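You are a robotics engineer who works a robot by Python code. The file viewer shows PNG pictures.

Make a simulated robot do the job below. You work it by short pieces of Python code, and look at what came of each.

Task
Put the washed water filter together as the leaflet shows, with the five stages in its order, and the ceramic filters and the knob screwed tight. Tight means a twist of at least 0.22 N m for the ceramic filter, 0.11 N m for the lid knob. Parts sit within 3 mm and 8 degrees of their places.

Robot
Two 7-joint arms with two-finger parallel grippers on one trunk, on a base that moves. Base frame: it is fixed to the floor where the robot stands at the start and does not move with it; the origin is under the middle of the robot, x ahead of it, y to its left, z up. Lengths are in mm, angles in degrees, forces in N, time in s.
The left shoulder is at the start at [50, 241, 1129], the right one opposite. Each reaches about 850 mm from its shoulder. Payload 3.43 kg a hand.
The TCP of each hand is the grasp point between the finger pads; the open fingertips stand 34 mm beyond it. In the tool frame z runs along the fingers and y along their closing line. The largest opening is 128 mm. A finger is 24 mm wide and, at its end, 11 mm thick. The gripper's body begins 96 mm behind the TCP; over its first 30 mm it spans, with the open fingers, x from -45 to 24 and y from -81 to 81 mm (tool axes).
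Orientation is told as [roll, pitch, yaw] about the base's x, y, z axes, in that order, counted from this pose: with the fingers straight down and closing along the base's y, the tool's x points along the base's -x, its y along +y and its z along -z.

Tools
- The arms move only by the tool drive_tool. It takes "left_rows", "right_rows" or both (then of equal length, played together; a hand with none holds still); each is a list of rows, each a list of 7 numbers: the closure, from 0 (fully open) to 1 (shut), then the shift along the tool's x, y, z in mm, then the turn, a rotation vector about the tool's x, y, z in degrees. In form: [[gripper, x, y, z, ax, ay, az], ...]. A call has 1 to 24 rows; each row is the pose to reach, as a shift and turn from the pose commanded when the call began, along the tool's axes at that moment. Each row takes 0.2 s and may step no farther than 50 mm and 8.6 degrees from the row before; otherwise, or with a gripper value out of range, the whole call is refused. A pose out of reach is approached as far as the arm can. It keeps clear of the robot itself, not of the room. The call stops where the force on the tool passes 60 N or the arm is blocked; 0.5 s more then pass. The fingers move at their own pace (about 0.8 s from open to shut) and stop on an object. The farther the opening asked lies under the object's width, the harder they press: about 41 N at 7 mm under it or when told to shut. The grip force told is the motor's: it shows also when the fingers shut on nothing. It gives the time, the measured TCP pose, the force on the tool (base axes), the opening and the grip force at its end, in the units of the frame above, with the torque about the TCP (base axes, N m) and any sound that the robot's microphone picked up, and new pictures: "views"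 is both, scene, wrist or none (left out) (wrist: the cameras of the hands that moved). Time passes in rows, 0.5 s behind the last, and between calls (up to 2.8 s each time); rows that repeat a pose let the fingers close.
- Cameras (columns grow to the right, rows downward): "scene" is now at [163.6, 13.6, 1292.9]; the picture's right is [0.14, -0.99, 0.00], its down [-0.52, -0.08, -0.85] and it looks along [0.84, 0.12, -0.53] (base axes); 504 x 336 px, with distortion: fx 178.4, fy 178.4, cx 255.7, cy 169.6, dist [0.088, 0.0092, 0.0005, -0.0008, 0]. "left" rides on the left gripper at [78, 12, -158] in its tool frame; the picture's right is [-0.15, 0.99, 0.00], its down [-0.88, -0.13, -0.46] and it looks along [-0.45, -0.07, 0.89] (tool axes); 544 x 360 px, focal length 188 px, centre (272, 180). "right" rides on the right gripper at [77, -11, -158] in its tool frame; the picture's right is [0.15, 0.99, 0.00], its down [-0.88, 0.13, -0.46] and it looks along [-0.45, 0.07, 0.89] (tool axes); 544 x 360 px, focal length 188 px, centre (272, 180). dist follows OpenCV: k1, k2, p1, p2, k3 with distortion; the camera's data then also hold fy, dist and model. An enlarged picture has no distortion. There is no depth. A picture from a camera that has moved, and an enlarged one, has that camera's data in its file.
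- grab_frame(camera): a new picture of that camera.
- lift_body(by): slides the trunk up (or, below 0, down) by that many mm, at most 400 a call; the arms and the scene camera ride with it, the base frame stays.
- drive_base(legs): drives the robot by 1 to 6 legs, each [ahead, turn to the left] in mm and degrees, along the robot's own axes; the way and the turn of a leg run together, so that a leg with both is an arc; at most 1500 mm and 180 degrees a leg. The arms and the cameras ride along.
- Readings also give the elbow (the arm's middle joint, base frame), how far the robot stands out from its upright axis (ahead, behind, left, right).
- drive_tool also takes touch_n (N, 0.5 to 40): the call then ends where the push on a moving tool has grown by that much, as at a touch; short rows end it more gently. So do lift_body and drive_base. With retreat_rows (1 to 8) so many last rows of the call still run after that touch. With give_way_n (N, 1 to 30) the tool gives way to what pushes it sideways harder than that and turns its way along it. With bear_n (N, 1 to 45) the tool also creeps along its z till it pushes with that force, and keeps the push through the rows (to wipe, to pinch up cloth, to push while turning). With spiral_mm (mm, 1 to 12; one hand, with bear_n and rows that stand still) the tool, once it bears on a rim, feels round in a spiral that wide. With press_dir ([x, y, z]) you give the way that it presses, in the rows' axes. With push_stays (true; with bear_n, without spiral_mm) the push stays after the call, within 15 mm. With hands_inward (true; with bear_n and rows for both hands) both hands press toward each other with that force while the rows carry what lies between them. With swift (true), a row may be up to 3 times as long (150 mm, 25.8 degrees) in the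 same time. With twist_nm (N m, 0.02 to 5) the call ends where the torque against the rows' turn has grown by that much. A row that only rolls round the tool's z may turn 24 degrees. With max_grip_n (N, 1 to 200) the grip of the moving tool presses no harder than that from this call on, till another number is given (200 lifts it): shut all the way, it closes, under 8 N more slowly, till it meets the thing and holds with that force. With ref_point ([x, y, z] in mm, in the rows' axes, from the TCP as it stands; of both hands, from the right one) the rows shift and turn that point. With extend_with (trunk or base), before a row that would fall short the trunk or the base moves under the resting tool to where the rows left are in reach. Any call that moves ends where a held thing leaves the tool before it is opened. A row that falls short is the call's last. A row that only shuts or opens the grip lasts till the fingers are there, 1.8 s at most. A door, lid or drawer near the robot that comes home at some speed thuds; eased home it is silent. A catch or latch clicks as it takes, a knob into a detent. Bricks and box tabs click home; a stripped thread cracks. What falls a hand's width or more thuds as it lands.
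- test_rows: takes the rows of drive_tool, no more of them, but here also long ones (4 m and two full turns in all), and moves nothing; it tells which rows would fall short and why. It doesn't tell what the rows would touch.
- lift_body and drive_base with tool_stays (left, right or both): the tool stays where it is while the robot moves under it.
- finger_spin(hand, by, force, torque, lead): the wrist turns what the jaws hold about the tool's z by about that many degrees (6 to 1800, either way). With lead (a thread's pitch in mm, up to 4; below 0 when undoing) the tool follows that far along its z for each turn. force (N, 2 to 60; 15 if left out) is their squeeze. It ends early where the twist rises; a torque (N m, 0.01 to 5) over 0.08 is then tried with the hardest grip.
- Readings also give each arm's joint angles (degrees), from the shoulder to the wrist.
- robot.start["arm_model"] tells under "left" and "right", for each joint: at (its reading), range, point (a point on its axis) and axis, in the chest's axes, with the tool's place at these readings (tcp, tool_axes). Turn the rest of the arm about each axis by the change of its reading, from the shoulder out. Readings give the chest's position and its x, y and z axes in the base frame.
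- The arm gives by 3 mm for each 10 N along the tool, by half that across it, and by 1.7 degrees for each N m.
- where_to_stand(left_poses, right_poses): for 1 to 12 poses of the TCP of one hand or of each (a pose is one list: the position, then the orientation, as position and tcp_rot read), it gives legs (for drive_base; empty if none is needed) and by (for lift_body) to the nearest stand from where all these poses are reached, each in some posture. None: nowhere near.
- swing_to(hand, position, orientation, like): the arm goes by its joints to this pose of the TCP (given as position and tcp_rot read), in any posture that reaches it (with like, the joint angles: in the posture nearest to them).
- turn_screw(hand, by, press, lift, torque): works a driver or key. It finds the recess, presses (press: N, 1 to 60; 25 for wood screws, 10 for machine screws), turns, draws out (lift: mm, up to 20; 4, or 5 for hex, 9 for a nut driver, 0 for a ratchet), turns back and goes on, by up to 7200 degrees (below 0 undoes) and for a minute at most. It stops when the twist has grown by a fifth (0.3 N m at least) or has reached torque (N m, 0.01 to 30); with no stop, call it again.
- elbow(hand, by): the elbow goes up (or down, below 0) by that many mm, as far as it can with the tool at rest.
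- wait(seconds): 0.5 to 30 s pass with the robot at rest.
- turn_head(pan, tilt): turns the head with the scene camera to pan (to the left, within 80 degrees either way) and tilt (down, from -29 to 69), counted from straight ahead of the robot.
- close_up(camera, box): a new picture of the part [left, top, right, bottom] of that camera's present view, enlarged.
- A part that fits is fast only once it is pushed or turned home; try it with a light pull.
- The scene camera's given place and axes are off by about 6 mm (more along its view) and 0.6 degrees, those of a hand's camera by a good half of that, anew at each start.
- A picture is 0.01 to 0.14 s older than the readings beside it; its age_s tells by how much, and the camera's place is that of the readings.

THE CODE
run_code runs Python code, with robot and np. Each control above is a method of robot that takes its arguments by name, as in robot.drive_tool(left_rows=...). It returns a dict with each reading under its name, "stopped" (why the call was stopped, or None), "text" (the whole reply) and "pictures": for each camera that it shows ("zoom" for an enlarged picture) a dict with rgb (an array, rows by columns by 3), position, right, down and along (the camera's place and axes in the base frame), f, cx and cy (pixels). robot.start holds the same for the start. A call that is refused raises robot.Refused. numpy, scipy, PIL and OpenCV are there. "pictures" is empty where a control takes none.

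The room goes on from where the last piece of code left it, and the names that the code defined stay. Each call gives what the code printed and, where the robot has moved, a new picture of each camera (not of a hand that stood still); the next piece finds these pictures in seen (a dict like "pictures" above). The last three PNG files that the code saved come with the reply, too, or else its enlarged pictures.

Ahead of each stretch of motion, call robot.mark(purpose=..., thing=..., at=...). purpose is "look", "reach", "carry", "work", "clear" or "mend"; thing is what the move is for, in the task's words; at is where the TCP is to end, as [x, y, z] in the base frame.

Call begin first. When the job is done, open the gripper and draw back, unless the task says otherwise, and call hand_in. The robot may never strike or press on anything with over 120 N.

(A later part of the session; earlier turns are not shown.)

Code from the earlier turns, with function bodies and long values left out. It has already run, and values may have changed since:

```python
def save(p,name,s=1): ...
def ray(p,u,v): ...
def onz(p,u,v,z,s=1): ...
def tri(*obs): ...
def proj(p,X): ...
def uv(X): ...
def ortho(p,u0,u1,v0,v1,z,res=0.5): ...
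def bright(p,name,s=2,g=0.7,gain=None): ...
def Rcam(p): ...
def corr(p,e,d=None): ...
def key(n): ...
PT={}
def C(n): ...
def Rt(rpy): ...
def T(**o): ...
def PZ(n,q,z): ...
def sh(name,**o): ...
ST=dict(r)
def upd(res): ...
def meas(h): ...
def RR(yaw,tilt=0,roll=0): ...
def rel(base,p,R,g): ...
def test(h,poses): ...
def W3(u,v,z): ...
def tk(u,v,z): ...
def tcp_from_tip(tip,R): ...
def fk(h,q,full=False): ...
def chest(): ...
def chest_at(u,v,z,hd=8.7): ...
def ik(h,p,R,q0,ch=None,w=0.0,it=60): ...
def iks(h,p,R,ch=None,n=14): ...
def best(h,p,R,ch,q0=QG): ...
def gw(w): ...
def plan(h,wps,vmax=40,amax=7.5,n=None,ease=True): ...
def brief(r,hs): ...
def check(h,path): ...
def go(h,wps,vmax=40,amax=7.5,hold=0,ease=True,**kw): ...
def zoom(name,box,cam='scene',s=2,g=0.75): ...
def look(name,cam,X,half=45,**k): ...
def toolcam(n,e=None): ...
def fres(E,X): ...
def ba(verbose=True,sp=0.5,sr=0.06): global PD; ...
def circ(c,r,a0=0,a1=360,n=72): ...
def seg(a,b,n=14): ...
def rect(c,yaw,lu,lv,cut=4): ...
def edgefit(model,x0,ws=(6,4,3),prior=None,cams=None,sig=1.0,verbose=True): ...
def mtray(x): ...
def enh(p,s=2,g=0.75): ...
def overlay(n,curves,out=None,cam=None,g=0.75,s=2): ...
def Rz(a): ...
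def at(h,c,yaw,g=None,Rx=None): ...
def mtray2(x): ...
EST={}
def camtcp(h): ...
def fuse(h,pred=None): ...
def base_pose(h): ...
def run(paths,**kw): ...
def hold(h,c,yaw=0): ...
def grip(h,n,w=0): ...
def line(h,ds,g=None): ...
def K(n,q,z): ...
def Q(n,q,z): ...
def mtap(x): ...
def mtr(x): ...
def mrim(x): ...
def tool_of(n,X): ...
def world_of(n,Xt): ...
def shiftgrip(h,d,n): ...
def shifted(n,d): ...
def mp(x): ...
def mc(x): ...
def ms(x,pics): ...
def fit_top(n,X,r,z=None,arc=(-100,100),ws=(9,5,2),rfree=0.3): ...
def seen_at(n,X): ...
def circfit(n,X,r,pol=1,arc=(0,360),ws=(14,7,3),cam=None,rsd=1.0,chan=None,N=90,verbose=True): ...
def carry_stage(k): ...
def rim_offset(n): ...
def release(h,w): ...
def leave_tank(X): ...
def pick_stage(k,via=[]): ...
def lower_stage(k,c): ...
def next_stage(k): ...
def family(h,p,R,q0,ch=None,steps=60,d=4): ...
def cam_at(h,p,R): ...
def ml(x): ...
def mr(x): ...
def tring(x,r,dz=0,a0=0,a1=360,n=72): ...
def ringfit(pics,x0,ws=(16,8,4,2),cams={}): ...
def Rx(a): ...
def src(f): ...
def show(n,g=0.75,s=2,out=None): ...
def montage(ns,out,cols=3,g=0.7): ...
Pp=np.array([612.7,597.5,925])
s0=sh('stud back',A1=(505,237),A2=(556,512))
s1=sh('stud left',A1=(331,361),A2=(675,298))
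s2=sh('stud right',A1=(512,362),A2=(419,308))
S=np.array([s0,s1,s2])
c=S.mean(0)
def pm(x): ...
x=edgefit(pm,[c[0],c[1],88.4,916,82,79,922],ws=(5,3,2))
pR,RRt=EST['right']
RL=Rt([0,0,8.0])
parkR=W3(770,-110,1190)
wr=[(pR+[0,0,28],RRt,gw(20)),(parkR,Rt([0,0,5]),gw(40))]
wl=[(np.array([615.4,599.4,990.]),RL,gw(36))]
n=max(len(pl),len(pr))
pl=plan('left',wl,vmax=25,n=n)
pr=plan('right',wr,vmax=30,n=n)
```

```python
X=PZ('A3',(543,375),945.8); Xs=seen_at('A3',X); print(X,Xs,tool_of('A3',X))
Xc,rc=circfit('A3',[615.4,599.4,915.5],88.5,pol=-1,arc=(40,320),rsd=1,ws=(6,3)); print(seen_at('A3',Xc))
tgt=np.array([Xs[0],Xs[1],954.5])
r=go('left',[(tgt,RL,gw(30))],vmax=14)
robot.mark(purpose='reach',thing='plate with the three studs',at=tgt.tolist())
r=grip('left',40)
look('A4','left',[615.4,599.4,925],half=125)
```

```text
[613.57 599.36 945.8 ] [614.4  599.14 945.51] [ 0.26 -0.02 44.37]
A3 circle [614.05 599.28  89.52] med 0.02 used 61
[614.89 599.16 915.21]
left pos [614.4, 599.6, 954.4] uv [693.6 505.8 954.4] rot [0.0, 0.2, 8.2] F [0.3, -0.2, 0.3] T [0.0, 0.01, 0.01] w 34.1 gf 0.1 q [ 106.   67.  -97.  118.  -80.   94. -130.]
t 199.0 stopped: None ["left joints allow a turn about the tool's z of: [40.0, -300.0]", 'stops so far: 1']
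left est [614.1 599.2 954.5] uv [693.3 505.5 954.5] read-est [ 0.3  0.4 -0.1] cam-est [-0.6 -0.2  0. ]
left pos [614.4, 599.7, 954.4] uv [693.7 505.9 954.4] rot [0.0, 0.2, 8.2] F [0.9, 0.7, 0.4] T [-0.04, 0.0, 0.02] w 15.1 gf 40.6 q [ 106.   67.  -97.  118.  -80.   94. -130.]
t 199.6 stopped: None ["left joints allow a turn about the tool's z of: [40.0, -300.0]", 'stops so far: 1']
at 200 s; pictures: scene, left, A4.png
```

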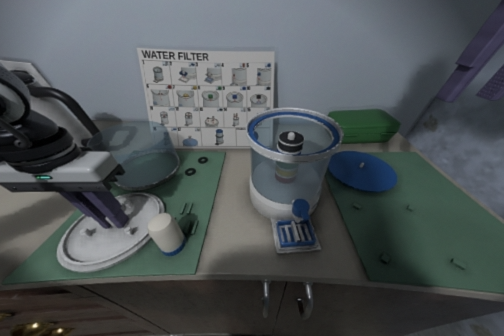

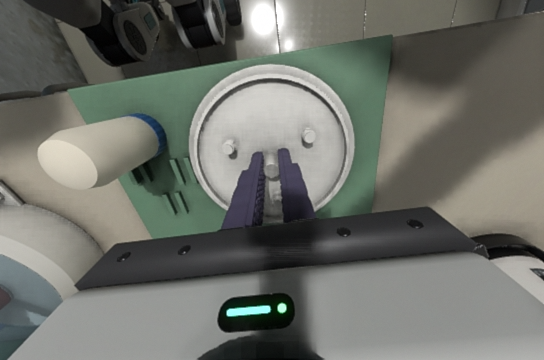

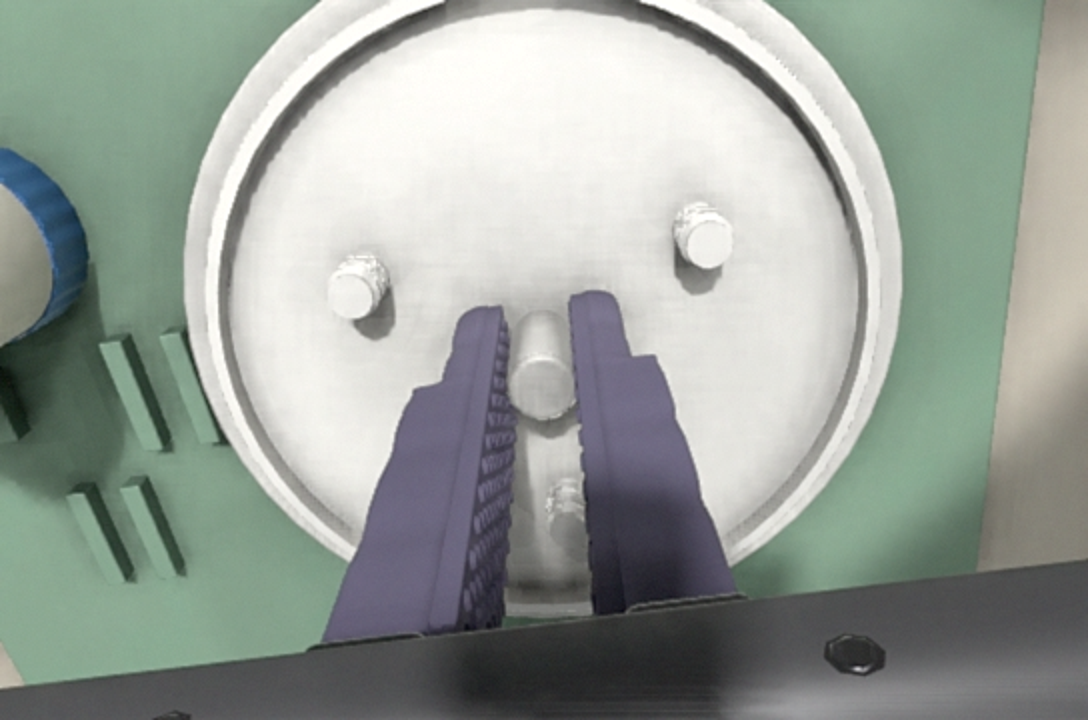

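```python
Xc,rc=circfit('A4',[615.4,599.4,915.5],88.8,pol=-1,arc=(50,310),rsd=1,ws=(6,3)); Xc=seen_at('A4',Xc); print(Xc)
hold('left',[Xc[0],Xc[1],908.],8.0)
TKc=np.array([765.4,243.4])
p0=EST['left'][0]
w=[(p0+[-5,0,50],RL,None),(p0+[-5,-8,135],RL,None),at('left',[655,470,1124],11),at('left',[*TKc,1112],14.3)]
w.insert(3,at('left',[745,290,1122],13.8))
pl=plan('left',w,vmax=36); print(len(pl)); check('left',pl)
robot.mark(purpose='carry',thing='plate with the three studs',at=w[-1][0].tolist())
r=run({'left':pl})
look('A5','left',[*TKc,1112],half=125); look('A6','scene',[*TKc,1112],half=62)
look('A7','right',[*TKc,1108],half=100)
```

```text
A4 circle [613.93 598.98  89.9 ] med 0.09 used 68
[614.6  599.08 915.48]
held at [-0.5 -0.2 46.5]
20
left hand would fall short: row 19, 20 (row 19: the arm would meet the robot's body; short by 7.0 mm and 0.0 degrees; the last pose is in reach with the trunk moved by 100.0 mm; with extend_with the robot looks for a place from which the rows are in reach)
left off by [-3.5  7.8 -1. ]
left pos [761.4, 251.3, 1157.5] uv [ 789.5  140.1 1157.5] rot [0.0, -0.1, 14.1] F [-0.9, 0.5, -1.8] T [0.02, -0.02, 0.0] w 15.1 gf 41.0 q [ 125.  -14.  -99.   37.  -55.  107. -122.]
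t 203.9 stopped: None ["left hand out of reach, approached as far as the arm can: row 19 (row 19: the arm would meet the robot's body; short by 6.0 mm and 0.0 degrees)", "left joints allow a turn about the tool's z of: [50.0, 0.0]", 'stops so far: 1']
left est [ 761.2  251.6 1158.8] uv [ 789.3  140.5 1158.8] read-est [ 0.2 -0.3 -1.3] cam-est [-0.2  0.3  1. ]
at 204 s; pictures: scene, left, A5.png, A6.png, A7.png
```

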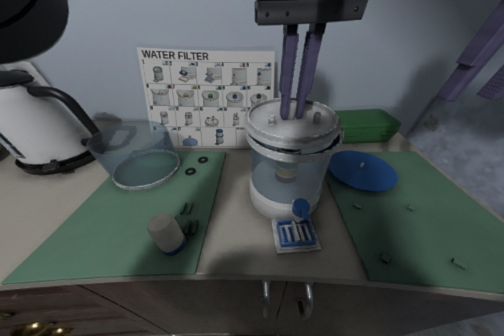

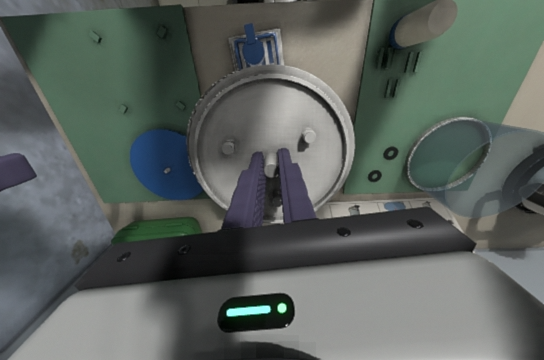

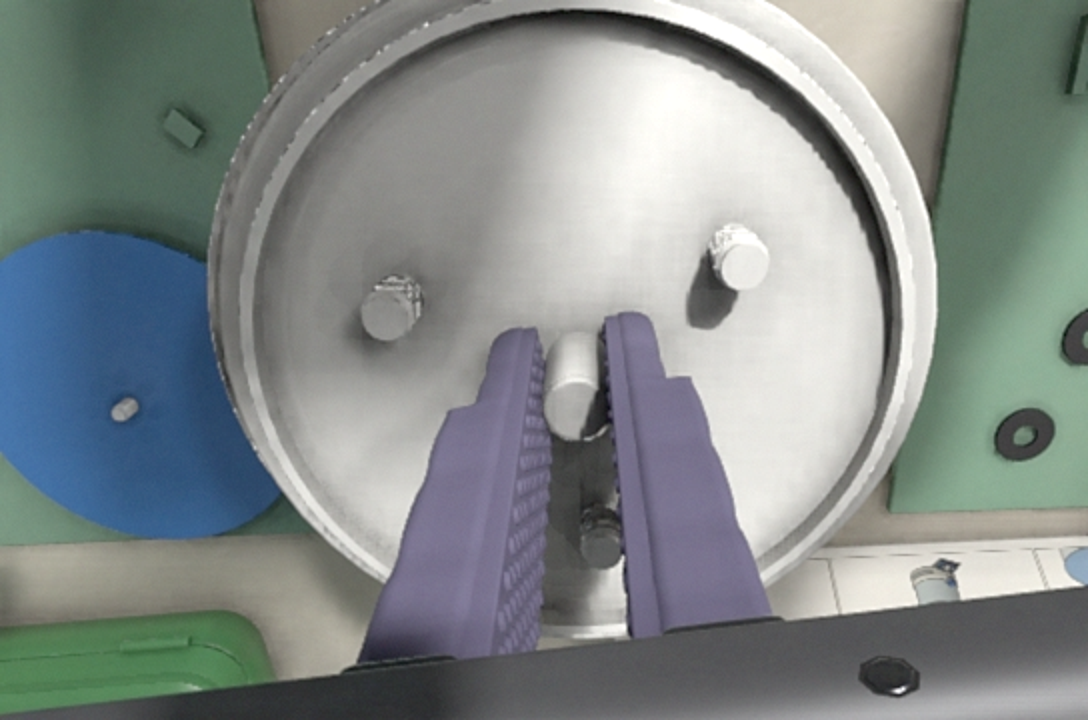

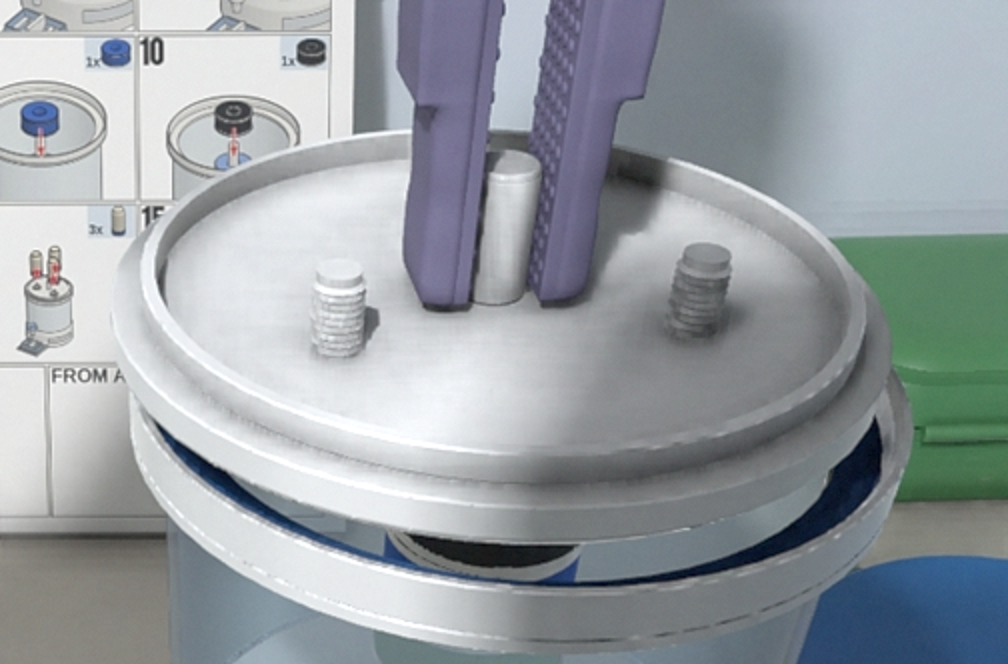

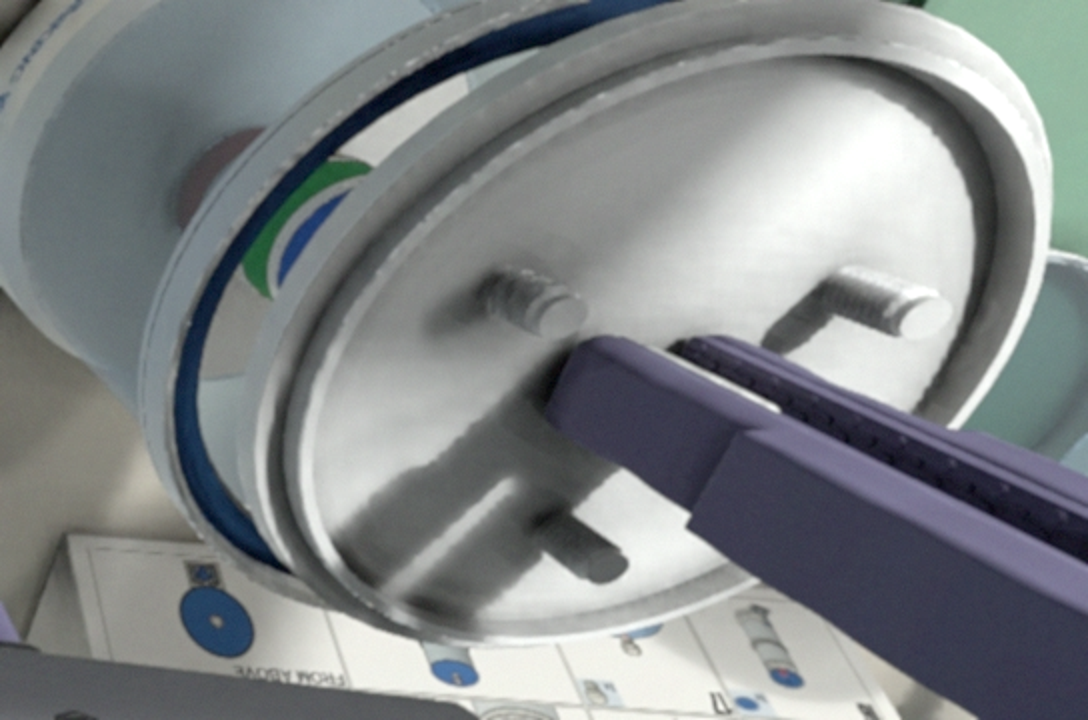

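```python
robot.mark(purpose='carry',thing='plate with the three studs',at=w[-1][0].tolist())
r=upd(robot.lift_body(by=92,tool_stays='left')); brief(r,['left','right']); print(ST['chest position'],ST['trunk travel left (down, up)'])
EST.clear(); fuse('left'); fuse('right')
pl=plan('left',[at('left',[*TKc,1108],14.3)],vmax=10); print(check('left',pl))
```

```text
left pos [761.6, 251.8, 1157.6] uv [ 789.7  140.6 1157.6] rot [0.0, -0.1, 14.1] F [-0.7, 0.4, -1.6] T [0.02, -0.01, 0.0] w 15.1 gf 40.7 q [ 120.   -7. -104.   56.  -56.   93. -115.]
right pos [776.9, 0.8, 1278.9] uv [ 769.1 -110.  1278.9] rot [0.1, 0.1, 5.5] F [0.3, -0.3, -0.2] T [0.0, -0.01, 0.0] w 39.2 gf 0.1 q [ 139.   44. -112.   75.  -60.  112. -146.]
t 205.8 stopped: None ['stops so far: 1']
[277.6, 240.6, 1218.1] [-391.0, 10.0]
left est [ 762.1  251.8 1158.3] uv [ 790.2  140.5 1158.3] read-est [-0.5 -0.  -0.7] cam-est [0.4 0.  0.6]
right est [ 777.2    0.  1279.4] uv [ 769.2 -110.8 1279.4] read-est [-0.3  0.8 -0.5] cam-est [ 0.2 -0.6  0.4]
every row is in reach
True
at 206 s; pictures: scene, right
```

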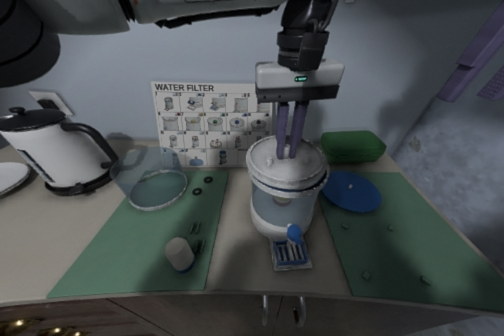

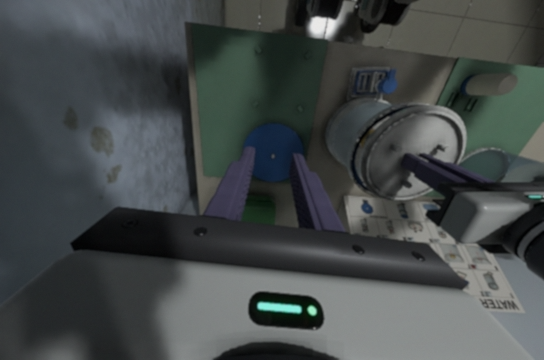

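```python
pl=plan('left',[at('left',[*TKc,1106.5],14.3)],vmax=8)
r=run({'left':pl})
look('A5','left',[*TKc,1112],half=135); look('A6','scene',[*TKc,1105],half=52)
look('A7','right',[*TKc,1108],half=85)
```

```text
left pos [765.4, 243.2, 1152.6] uv [ 792.3  131.5 1152.6] rot [-0.1, 0.1, 14.7] F [-0.3, -0.7, -0.8] T [0.03, 0.02, 0.01] w 15.1 gf 41.5 q [ 119.   -9. -104.   54.  -56.   93. -115.]
t 206.7 stopped: None ["left joints allow a turn about the tool's z of: [60.0, -150.0]", 'stops so far: 1']
left est [ 765.1  243.5 1153.3] uv [ 792.   131.9 1153.3] read-est [ 0.3 -0.3 -0.7] cam-est [0.1 0.3 0.9]
at 207 s; pictures: scene, left, A5.png, A6.png, A7.png
```

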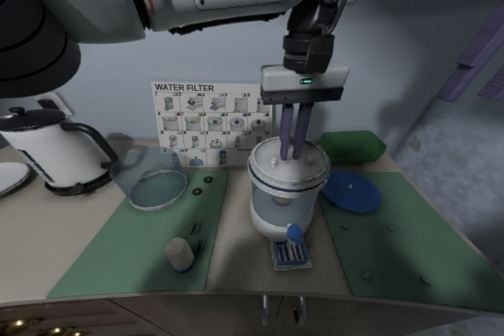

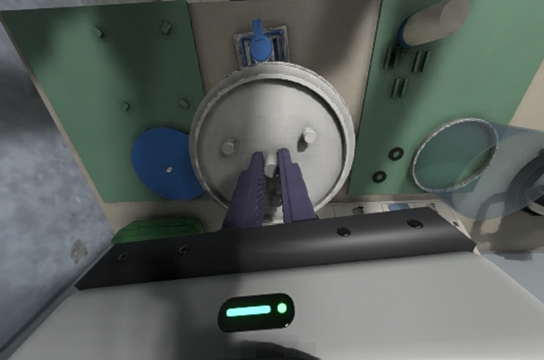

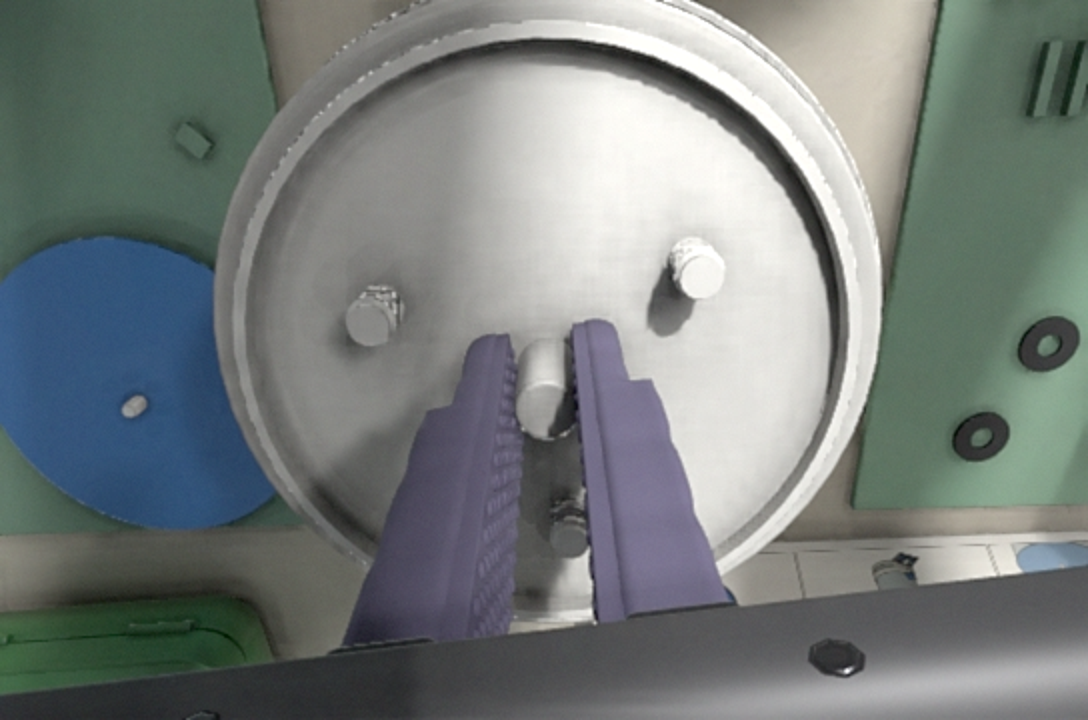

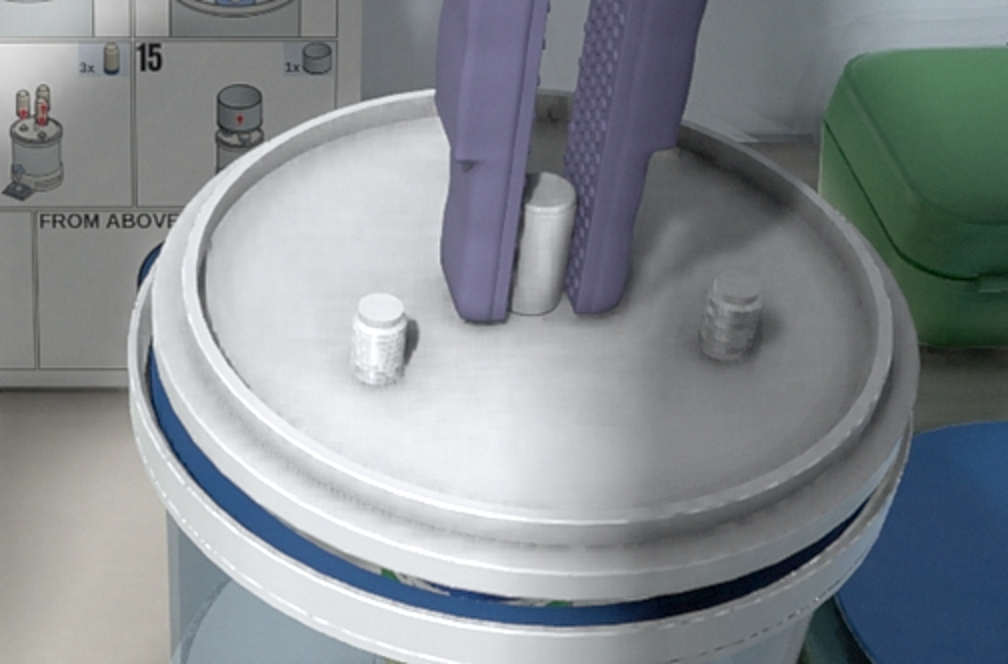

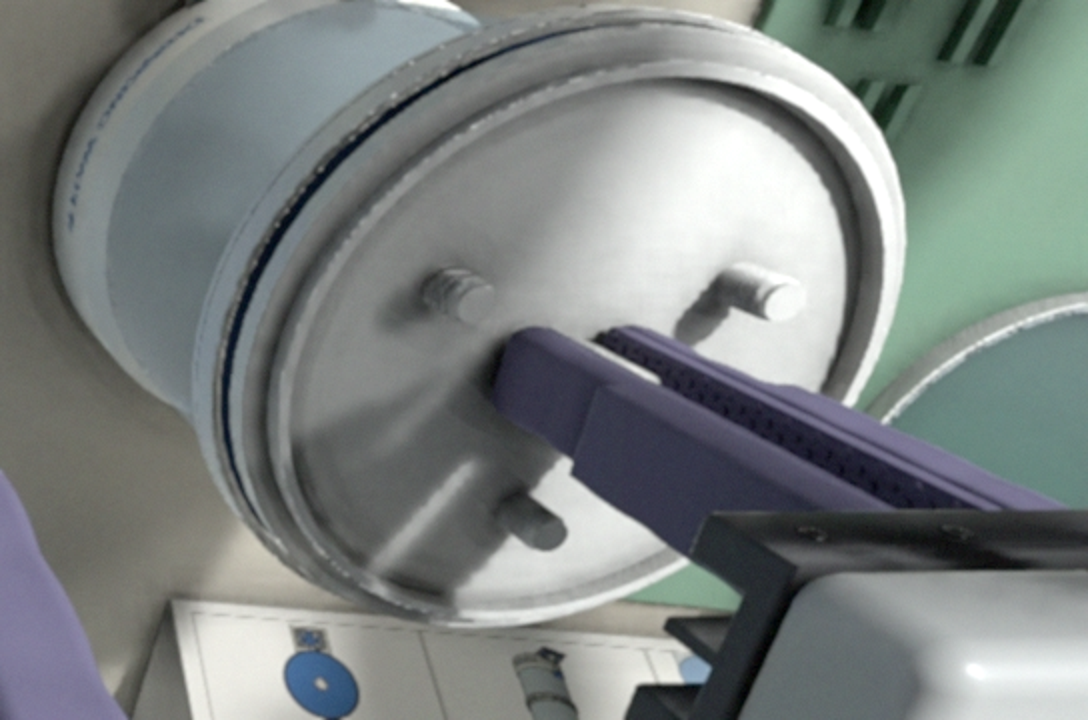

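```python
def m6(n,arcs):
    def f(x):
        return [(n,circ([x[0],x[1],1101.4],93.4,*arcs[0])),(n,circ([x[2],x[3],x[4]],x[5],*arcs[1])),(n,circ([x[2],x[3],x[6]],x[7],*arcs[2]))]
    return f
x0=[765.4,243.4,765.4,243.4,1113.5,88.8,1119.5,78.5]
print('guess')
for n in ['A5','A6','A7']:
    overlay(n,[circ([765.4,243.4,1101.4],93.4),circ([765.4,243.4,1113.5],88.8),circ([765.4,243.4,1106.5],88.8),circ([765.4,243.4,1119.5],78.5)],n+'o.png')
```

```text
guess
at 207 s; pictures: A5o.png, A6o.png, A7o.png
```

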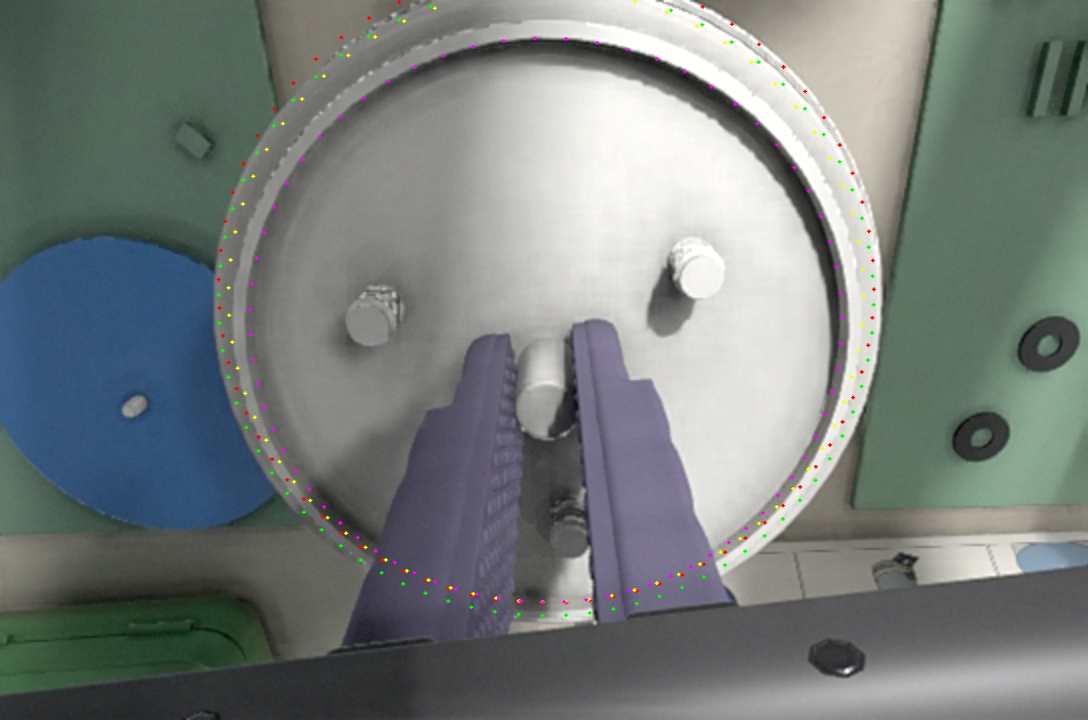

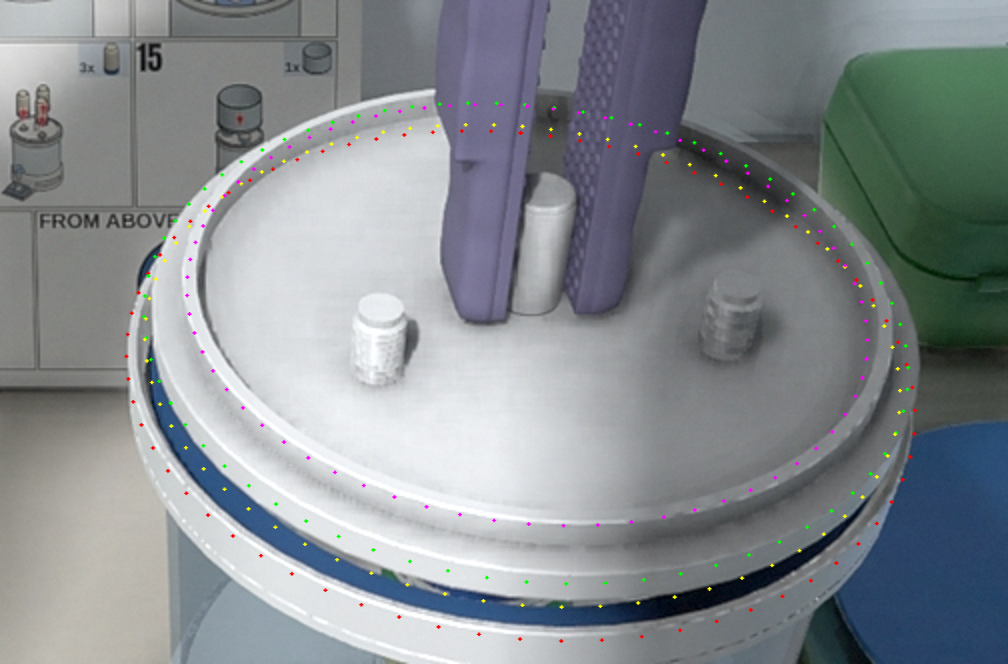

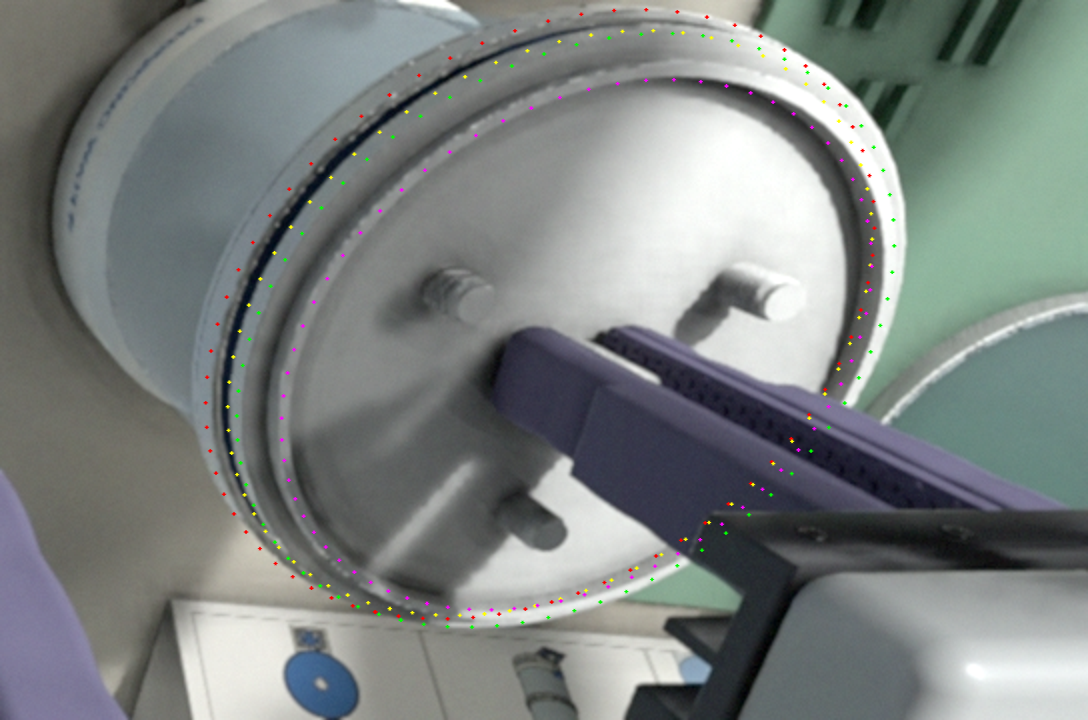

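```python
def mp(x):
    cx,cy,r0,z0,r1,z1,zb=x
    return [('A5',circ([cx,cy,z0],r0,-110,-20)),('A5',circ([cx,cy,z0],r0,45,110)),('A7',circ([cx,cy,z0],r0,60,140)),('A6',circ([cx,cy,z0],r0,-80,-50)),('A6',circ([cx,cy,z0],r0,60,100)),
            ('A5',circ([cx,cy,z1],r1,140,230)),('A7',circ([cx,cy,z1],r1,100,170)),('A6',circ([cx,cy,z1],r1,-50,-10)),('A6',circ([cx,cy,z1],r1,20,80)),
            ('A6',circ([cx,cy,zb],r0,110,250)),('A7',circ([cx,cy,zb],r0,215,310))]
x=edgefit(mp,[765.6,243,90.3,1114,79,1120.5,1107],ws=(4,3,2))
def mr(y):
    return [('A6',circ([y[0],y[1],y[3]],y[2],85,125)),('A7',circ([y[0],y[1],y[3]],y[2],150,190)),('A7',circ([y[0],y[1],y[3]],y[2],310,345)),('A5',circ([y[0],y[1],y[3]],y[2],120,240)),('A6',circ([y[0],y[1],y[3]],y[2],-110,-90))]
y=edgefit(mr,[765.4,243.4,93.4,1101.4],ws=(3,2),prior=[5,5,1,1])
for n in ['A5','A6','A7']: overlay(n,[cv for m,cv in mp(x)+mr(y) if m==n],n+'o.png')
```

```text
fit [ 763.98  242.09   90.18 1115.83   77.01 1125.34 1111.85] med res 0.46
fit [ 764.39  243.56   92.82 1103.04] med res 0.2
at 207 s; pictures: A5o.png, A6o.png, A7o.png
```

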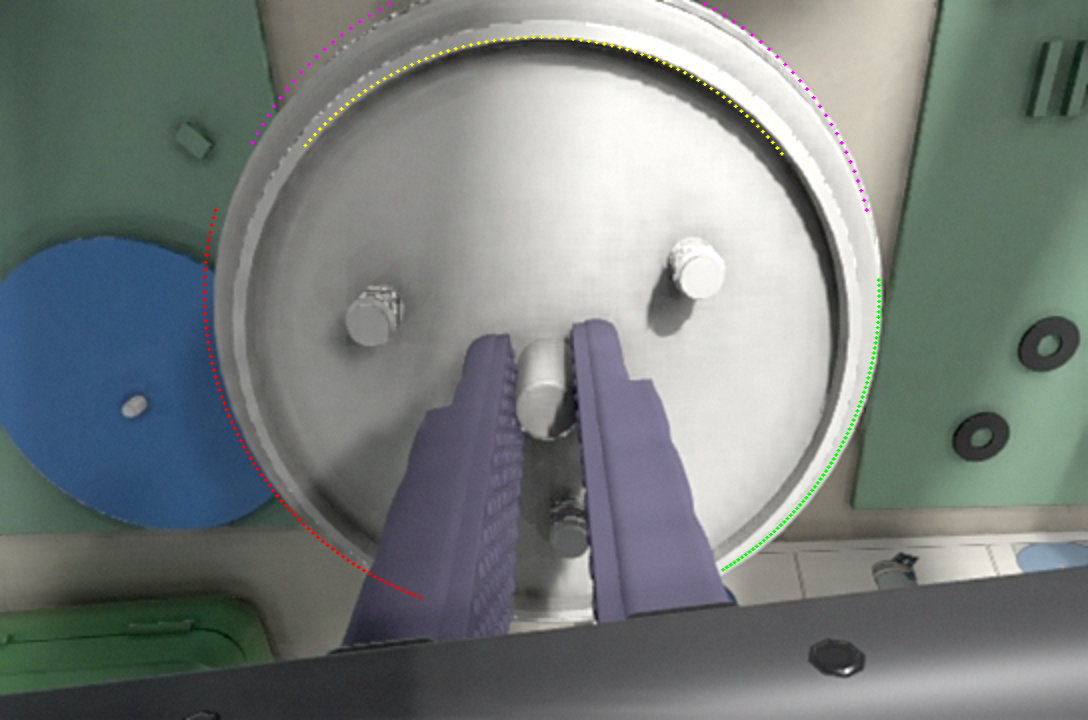

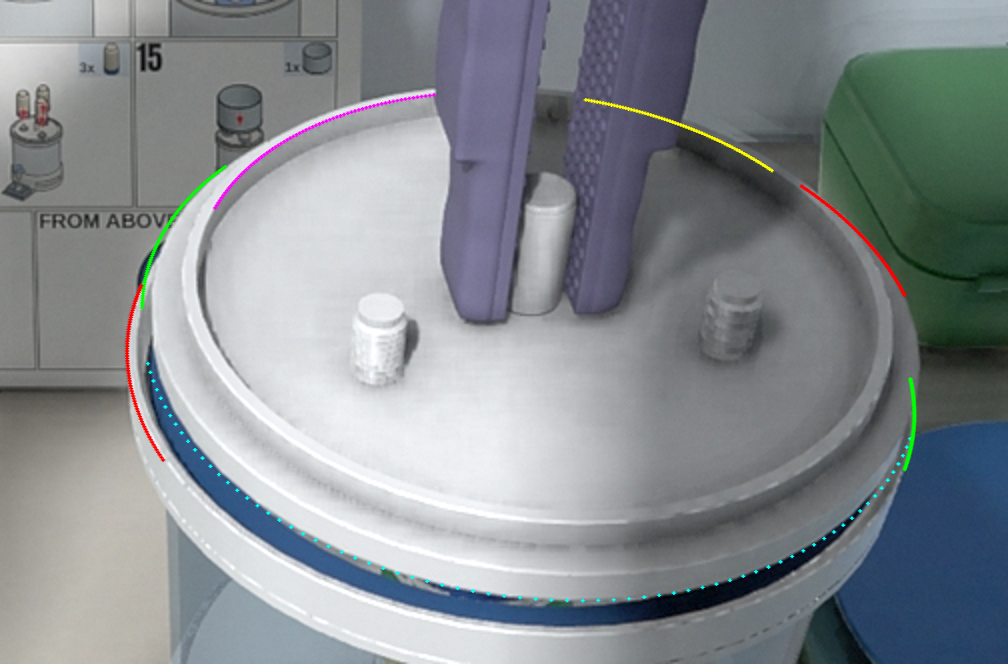

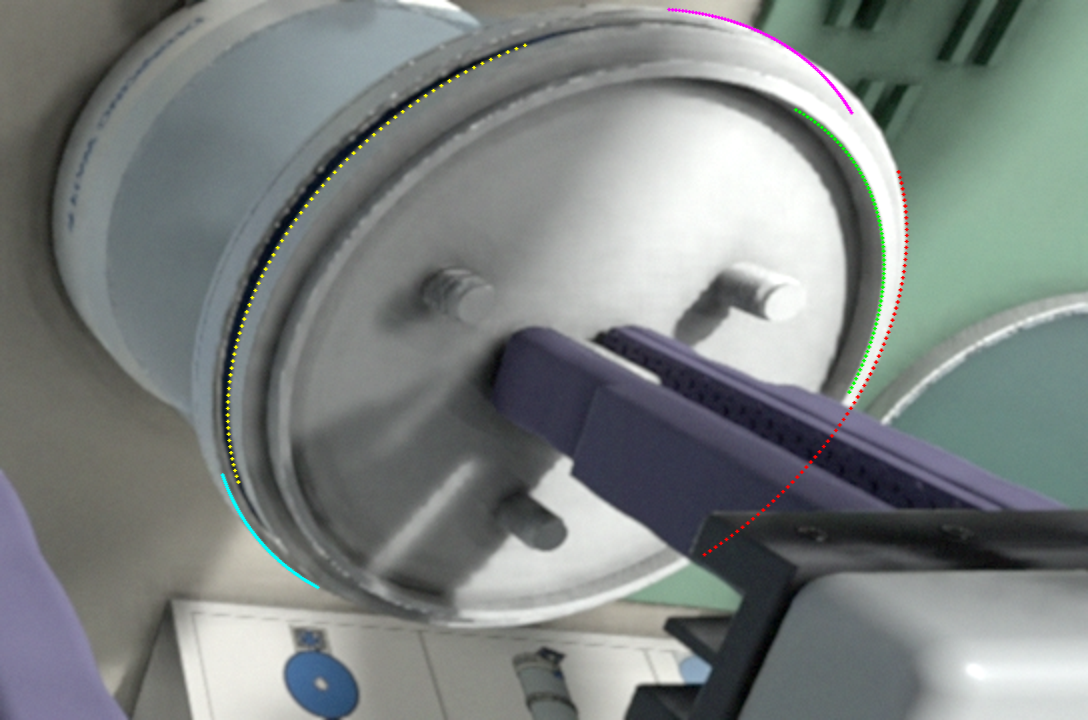

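```python
p0=EST['left'][0].copy()
robot.mark(purpose='carry',thing='plate with the three studs',at=(p0+[0,1.3,-12]).tolist())
r=run({'left':line('left',[[0.1,1.3,-2],[0.1,1.3,-4.5],[0.1,1.3,-6.5],[0.1,1.3,-8.5],[0.1,1.3,-10.5],[0.1,1.3,-12.5],[0.1,1.3,-14.5],[0.1,1.3,-16.5],[0.1,1.3,-18.5]])},touch_n=5)
print(EST['left'][0]-p0)
look('A6','scene',[*TKc,1105],half=52); look('A7','right',[*TKc,1108],half=85)
```

```text
left off by [1.5 1.4 4.6]
left pos [766.7, 246.2, 1139.4] uv [ 794.   134.3 1139.4] rot [0.0, 0.1, 14.8] F [3.6, -1.1, -4.6] T [0.03, -0.26, 0.12] w 15.1 gf 41.2 q [ 118.   -8. -104.   56.  -57.   92. -114.]
t 208.9 stopped: stopped in row 8 (left hand): the force on the tool changed by as much as was asked; the commanded pose now lies on the row's line, as far along as the tool got ["left joints allow a turn about the tool's z of: [60.0, -160.0]", 'heard: snap', 'stops so far: 1', "stopped in row 8 (left hand): the force on the tool changed by as much as was asked; the commanded pose now lies on the row's line, as far along as the tool got"]
left est [ 767.1  245.9 1140. ] uv [ 794.4  134.  1140. ] read-est [-0.4  0.3 -0.6] cam-est [ 0.3 -0.2  0.5]
[  1.98   2.4  -13.23]
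at 209 s; pictures: scene, left, A6.png, A7.png
```

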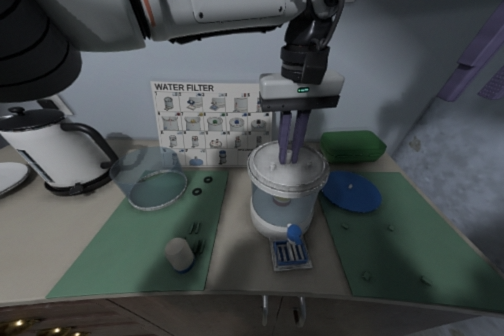

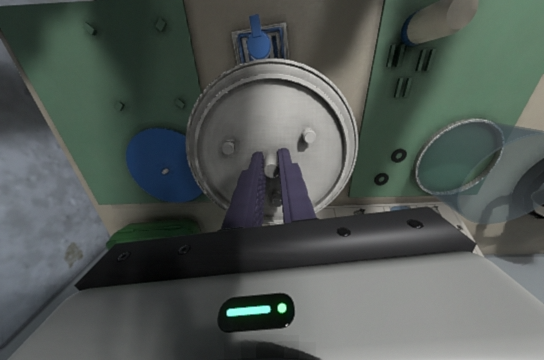

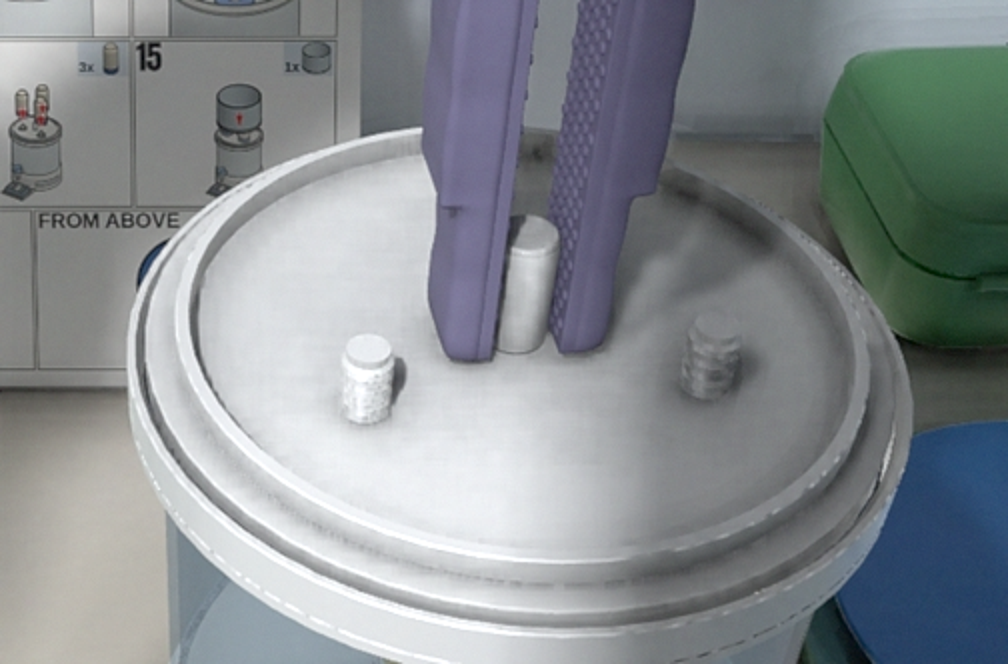

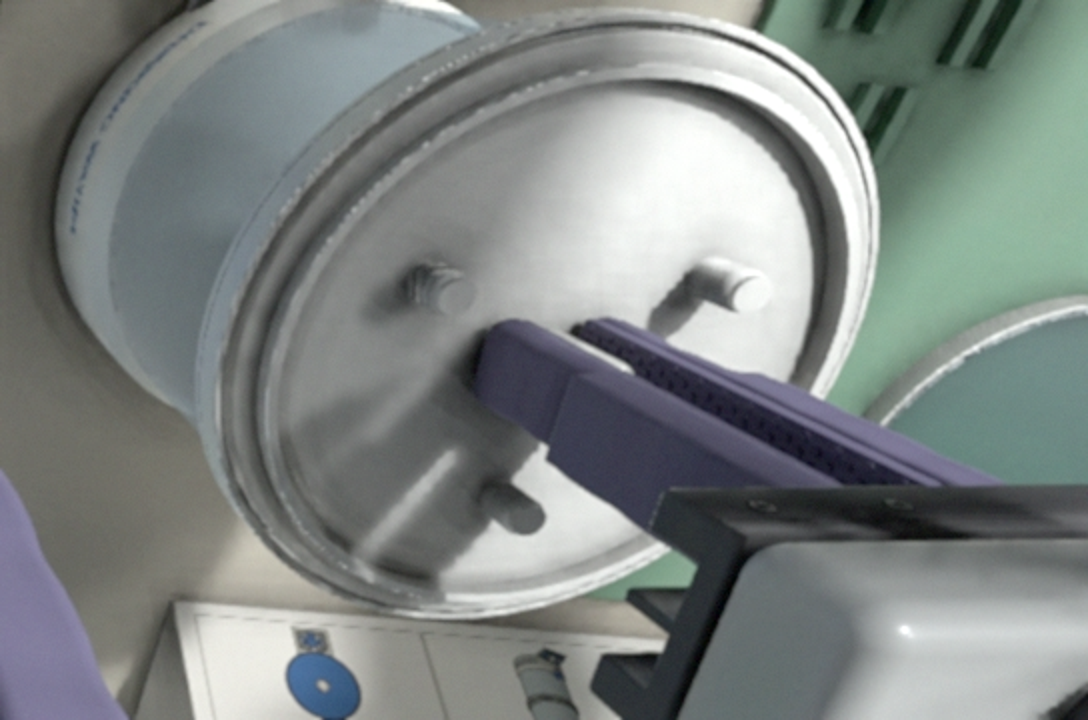

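```python
look('B1','left',[830,516,910],half=40); look('B2','scene',[830,516,910],half=30); look('B3','left',[*TKc,1110],half=135)
```

```text
at 209 s; pictures: B1.png, B2.png, B3.png
```

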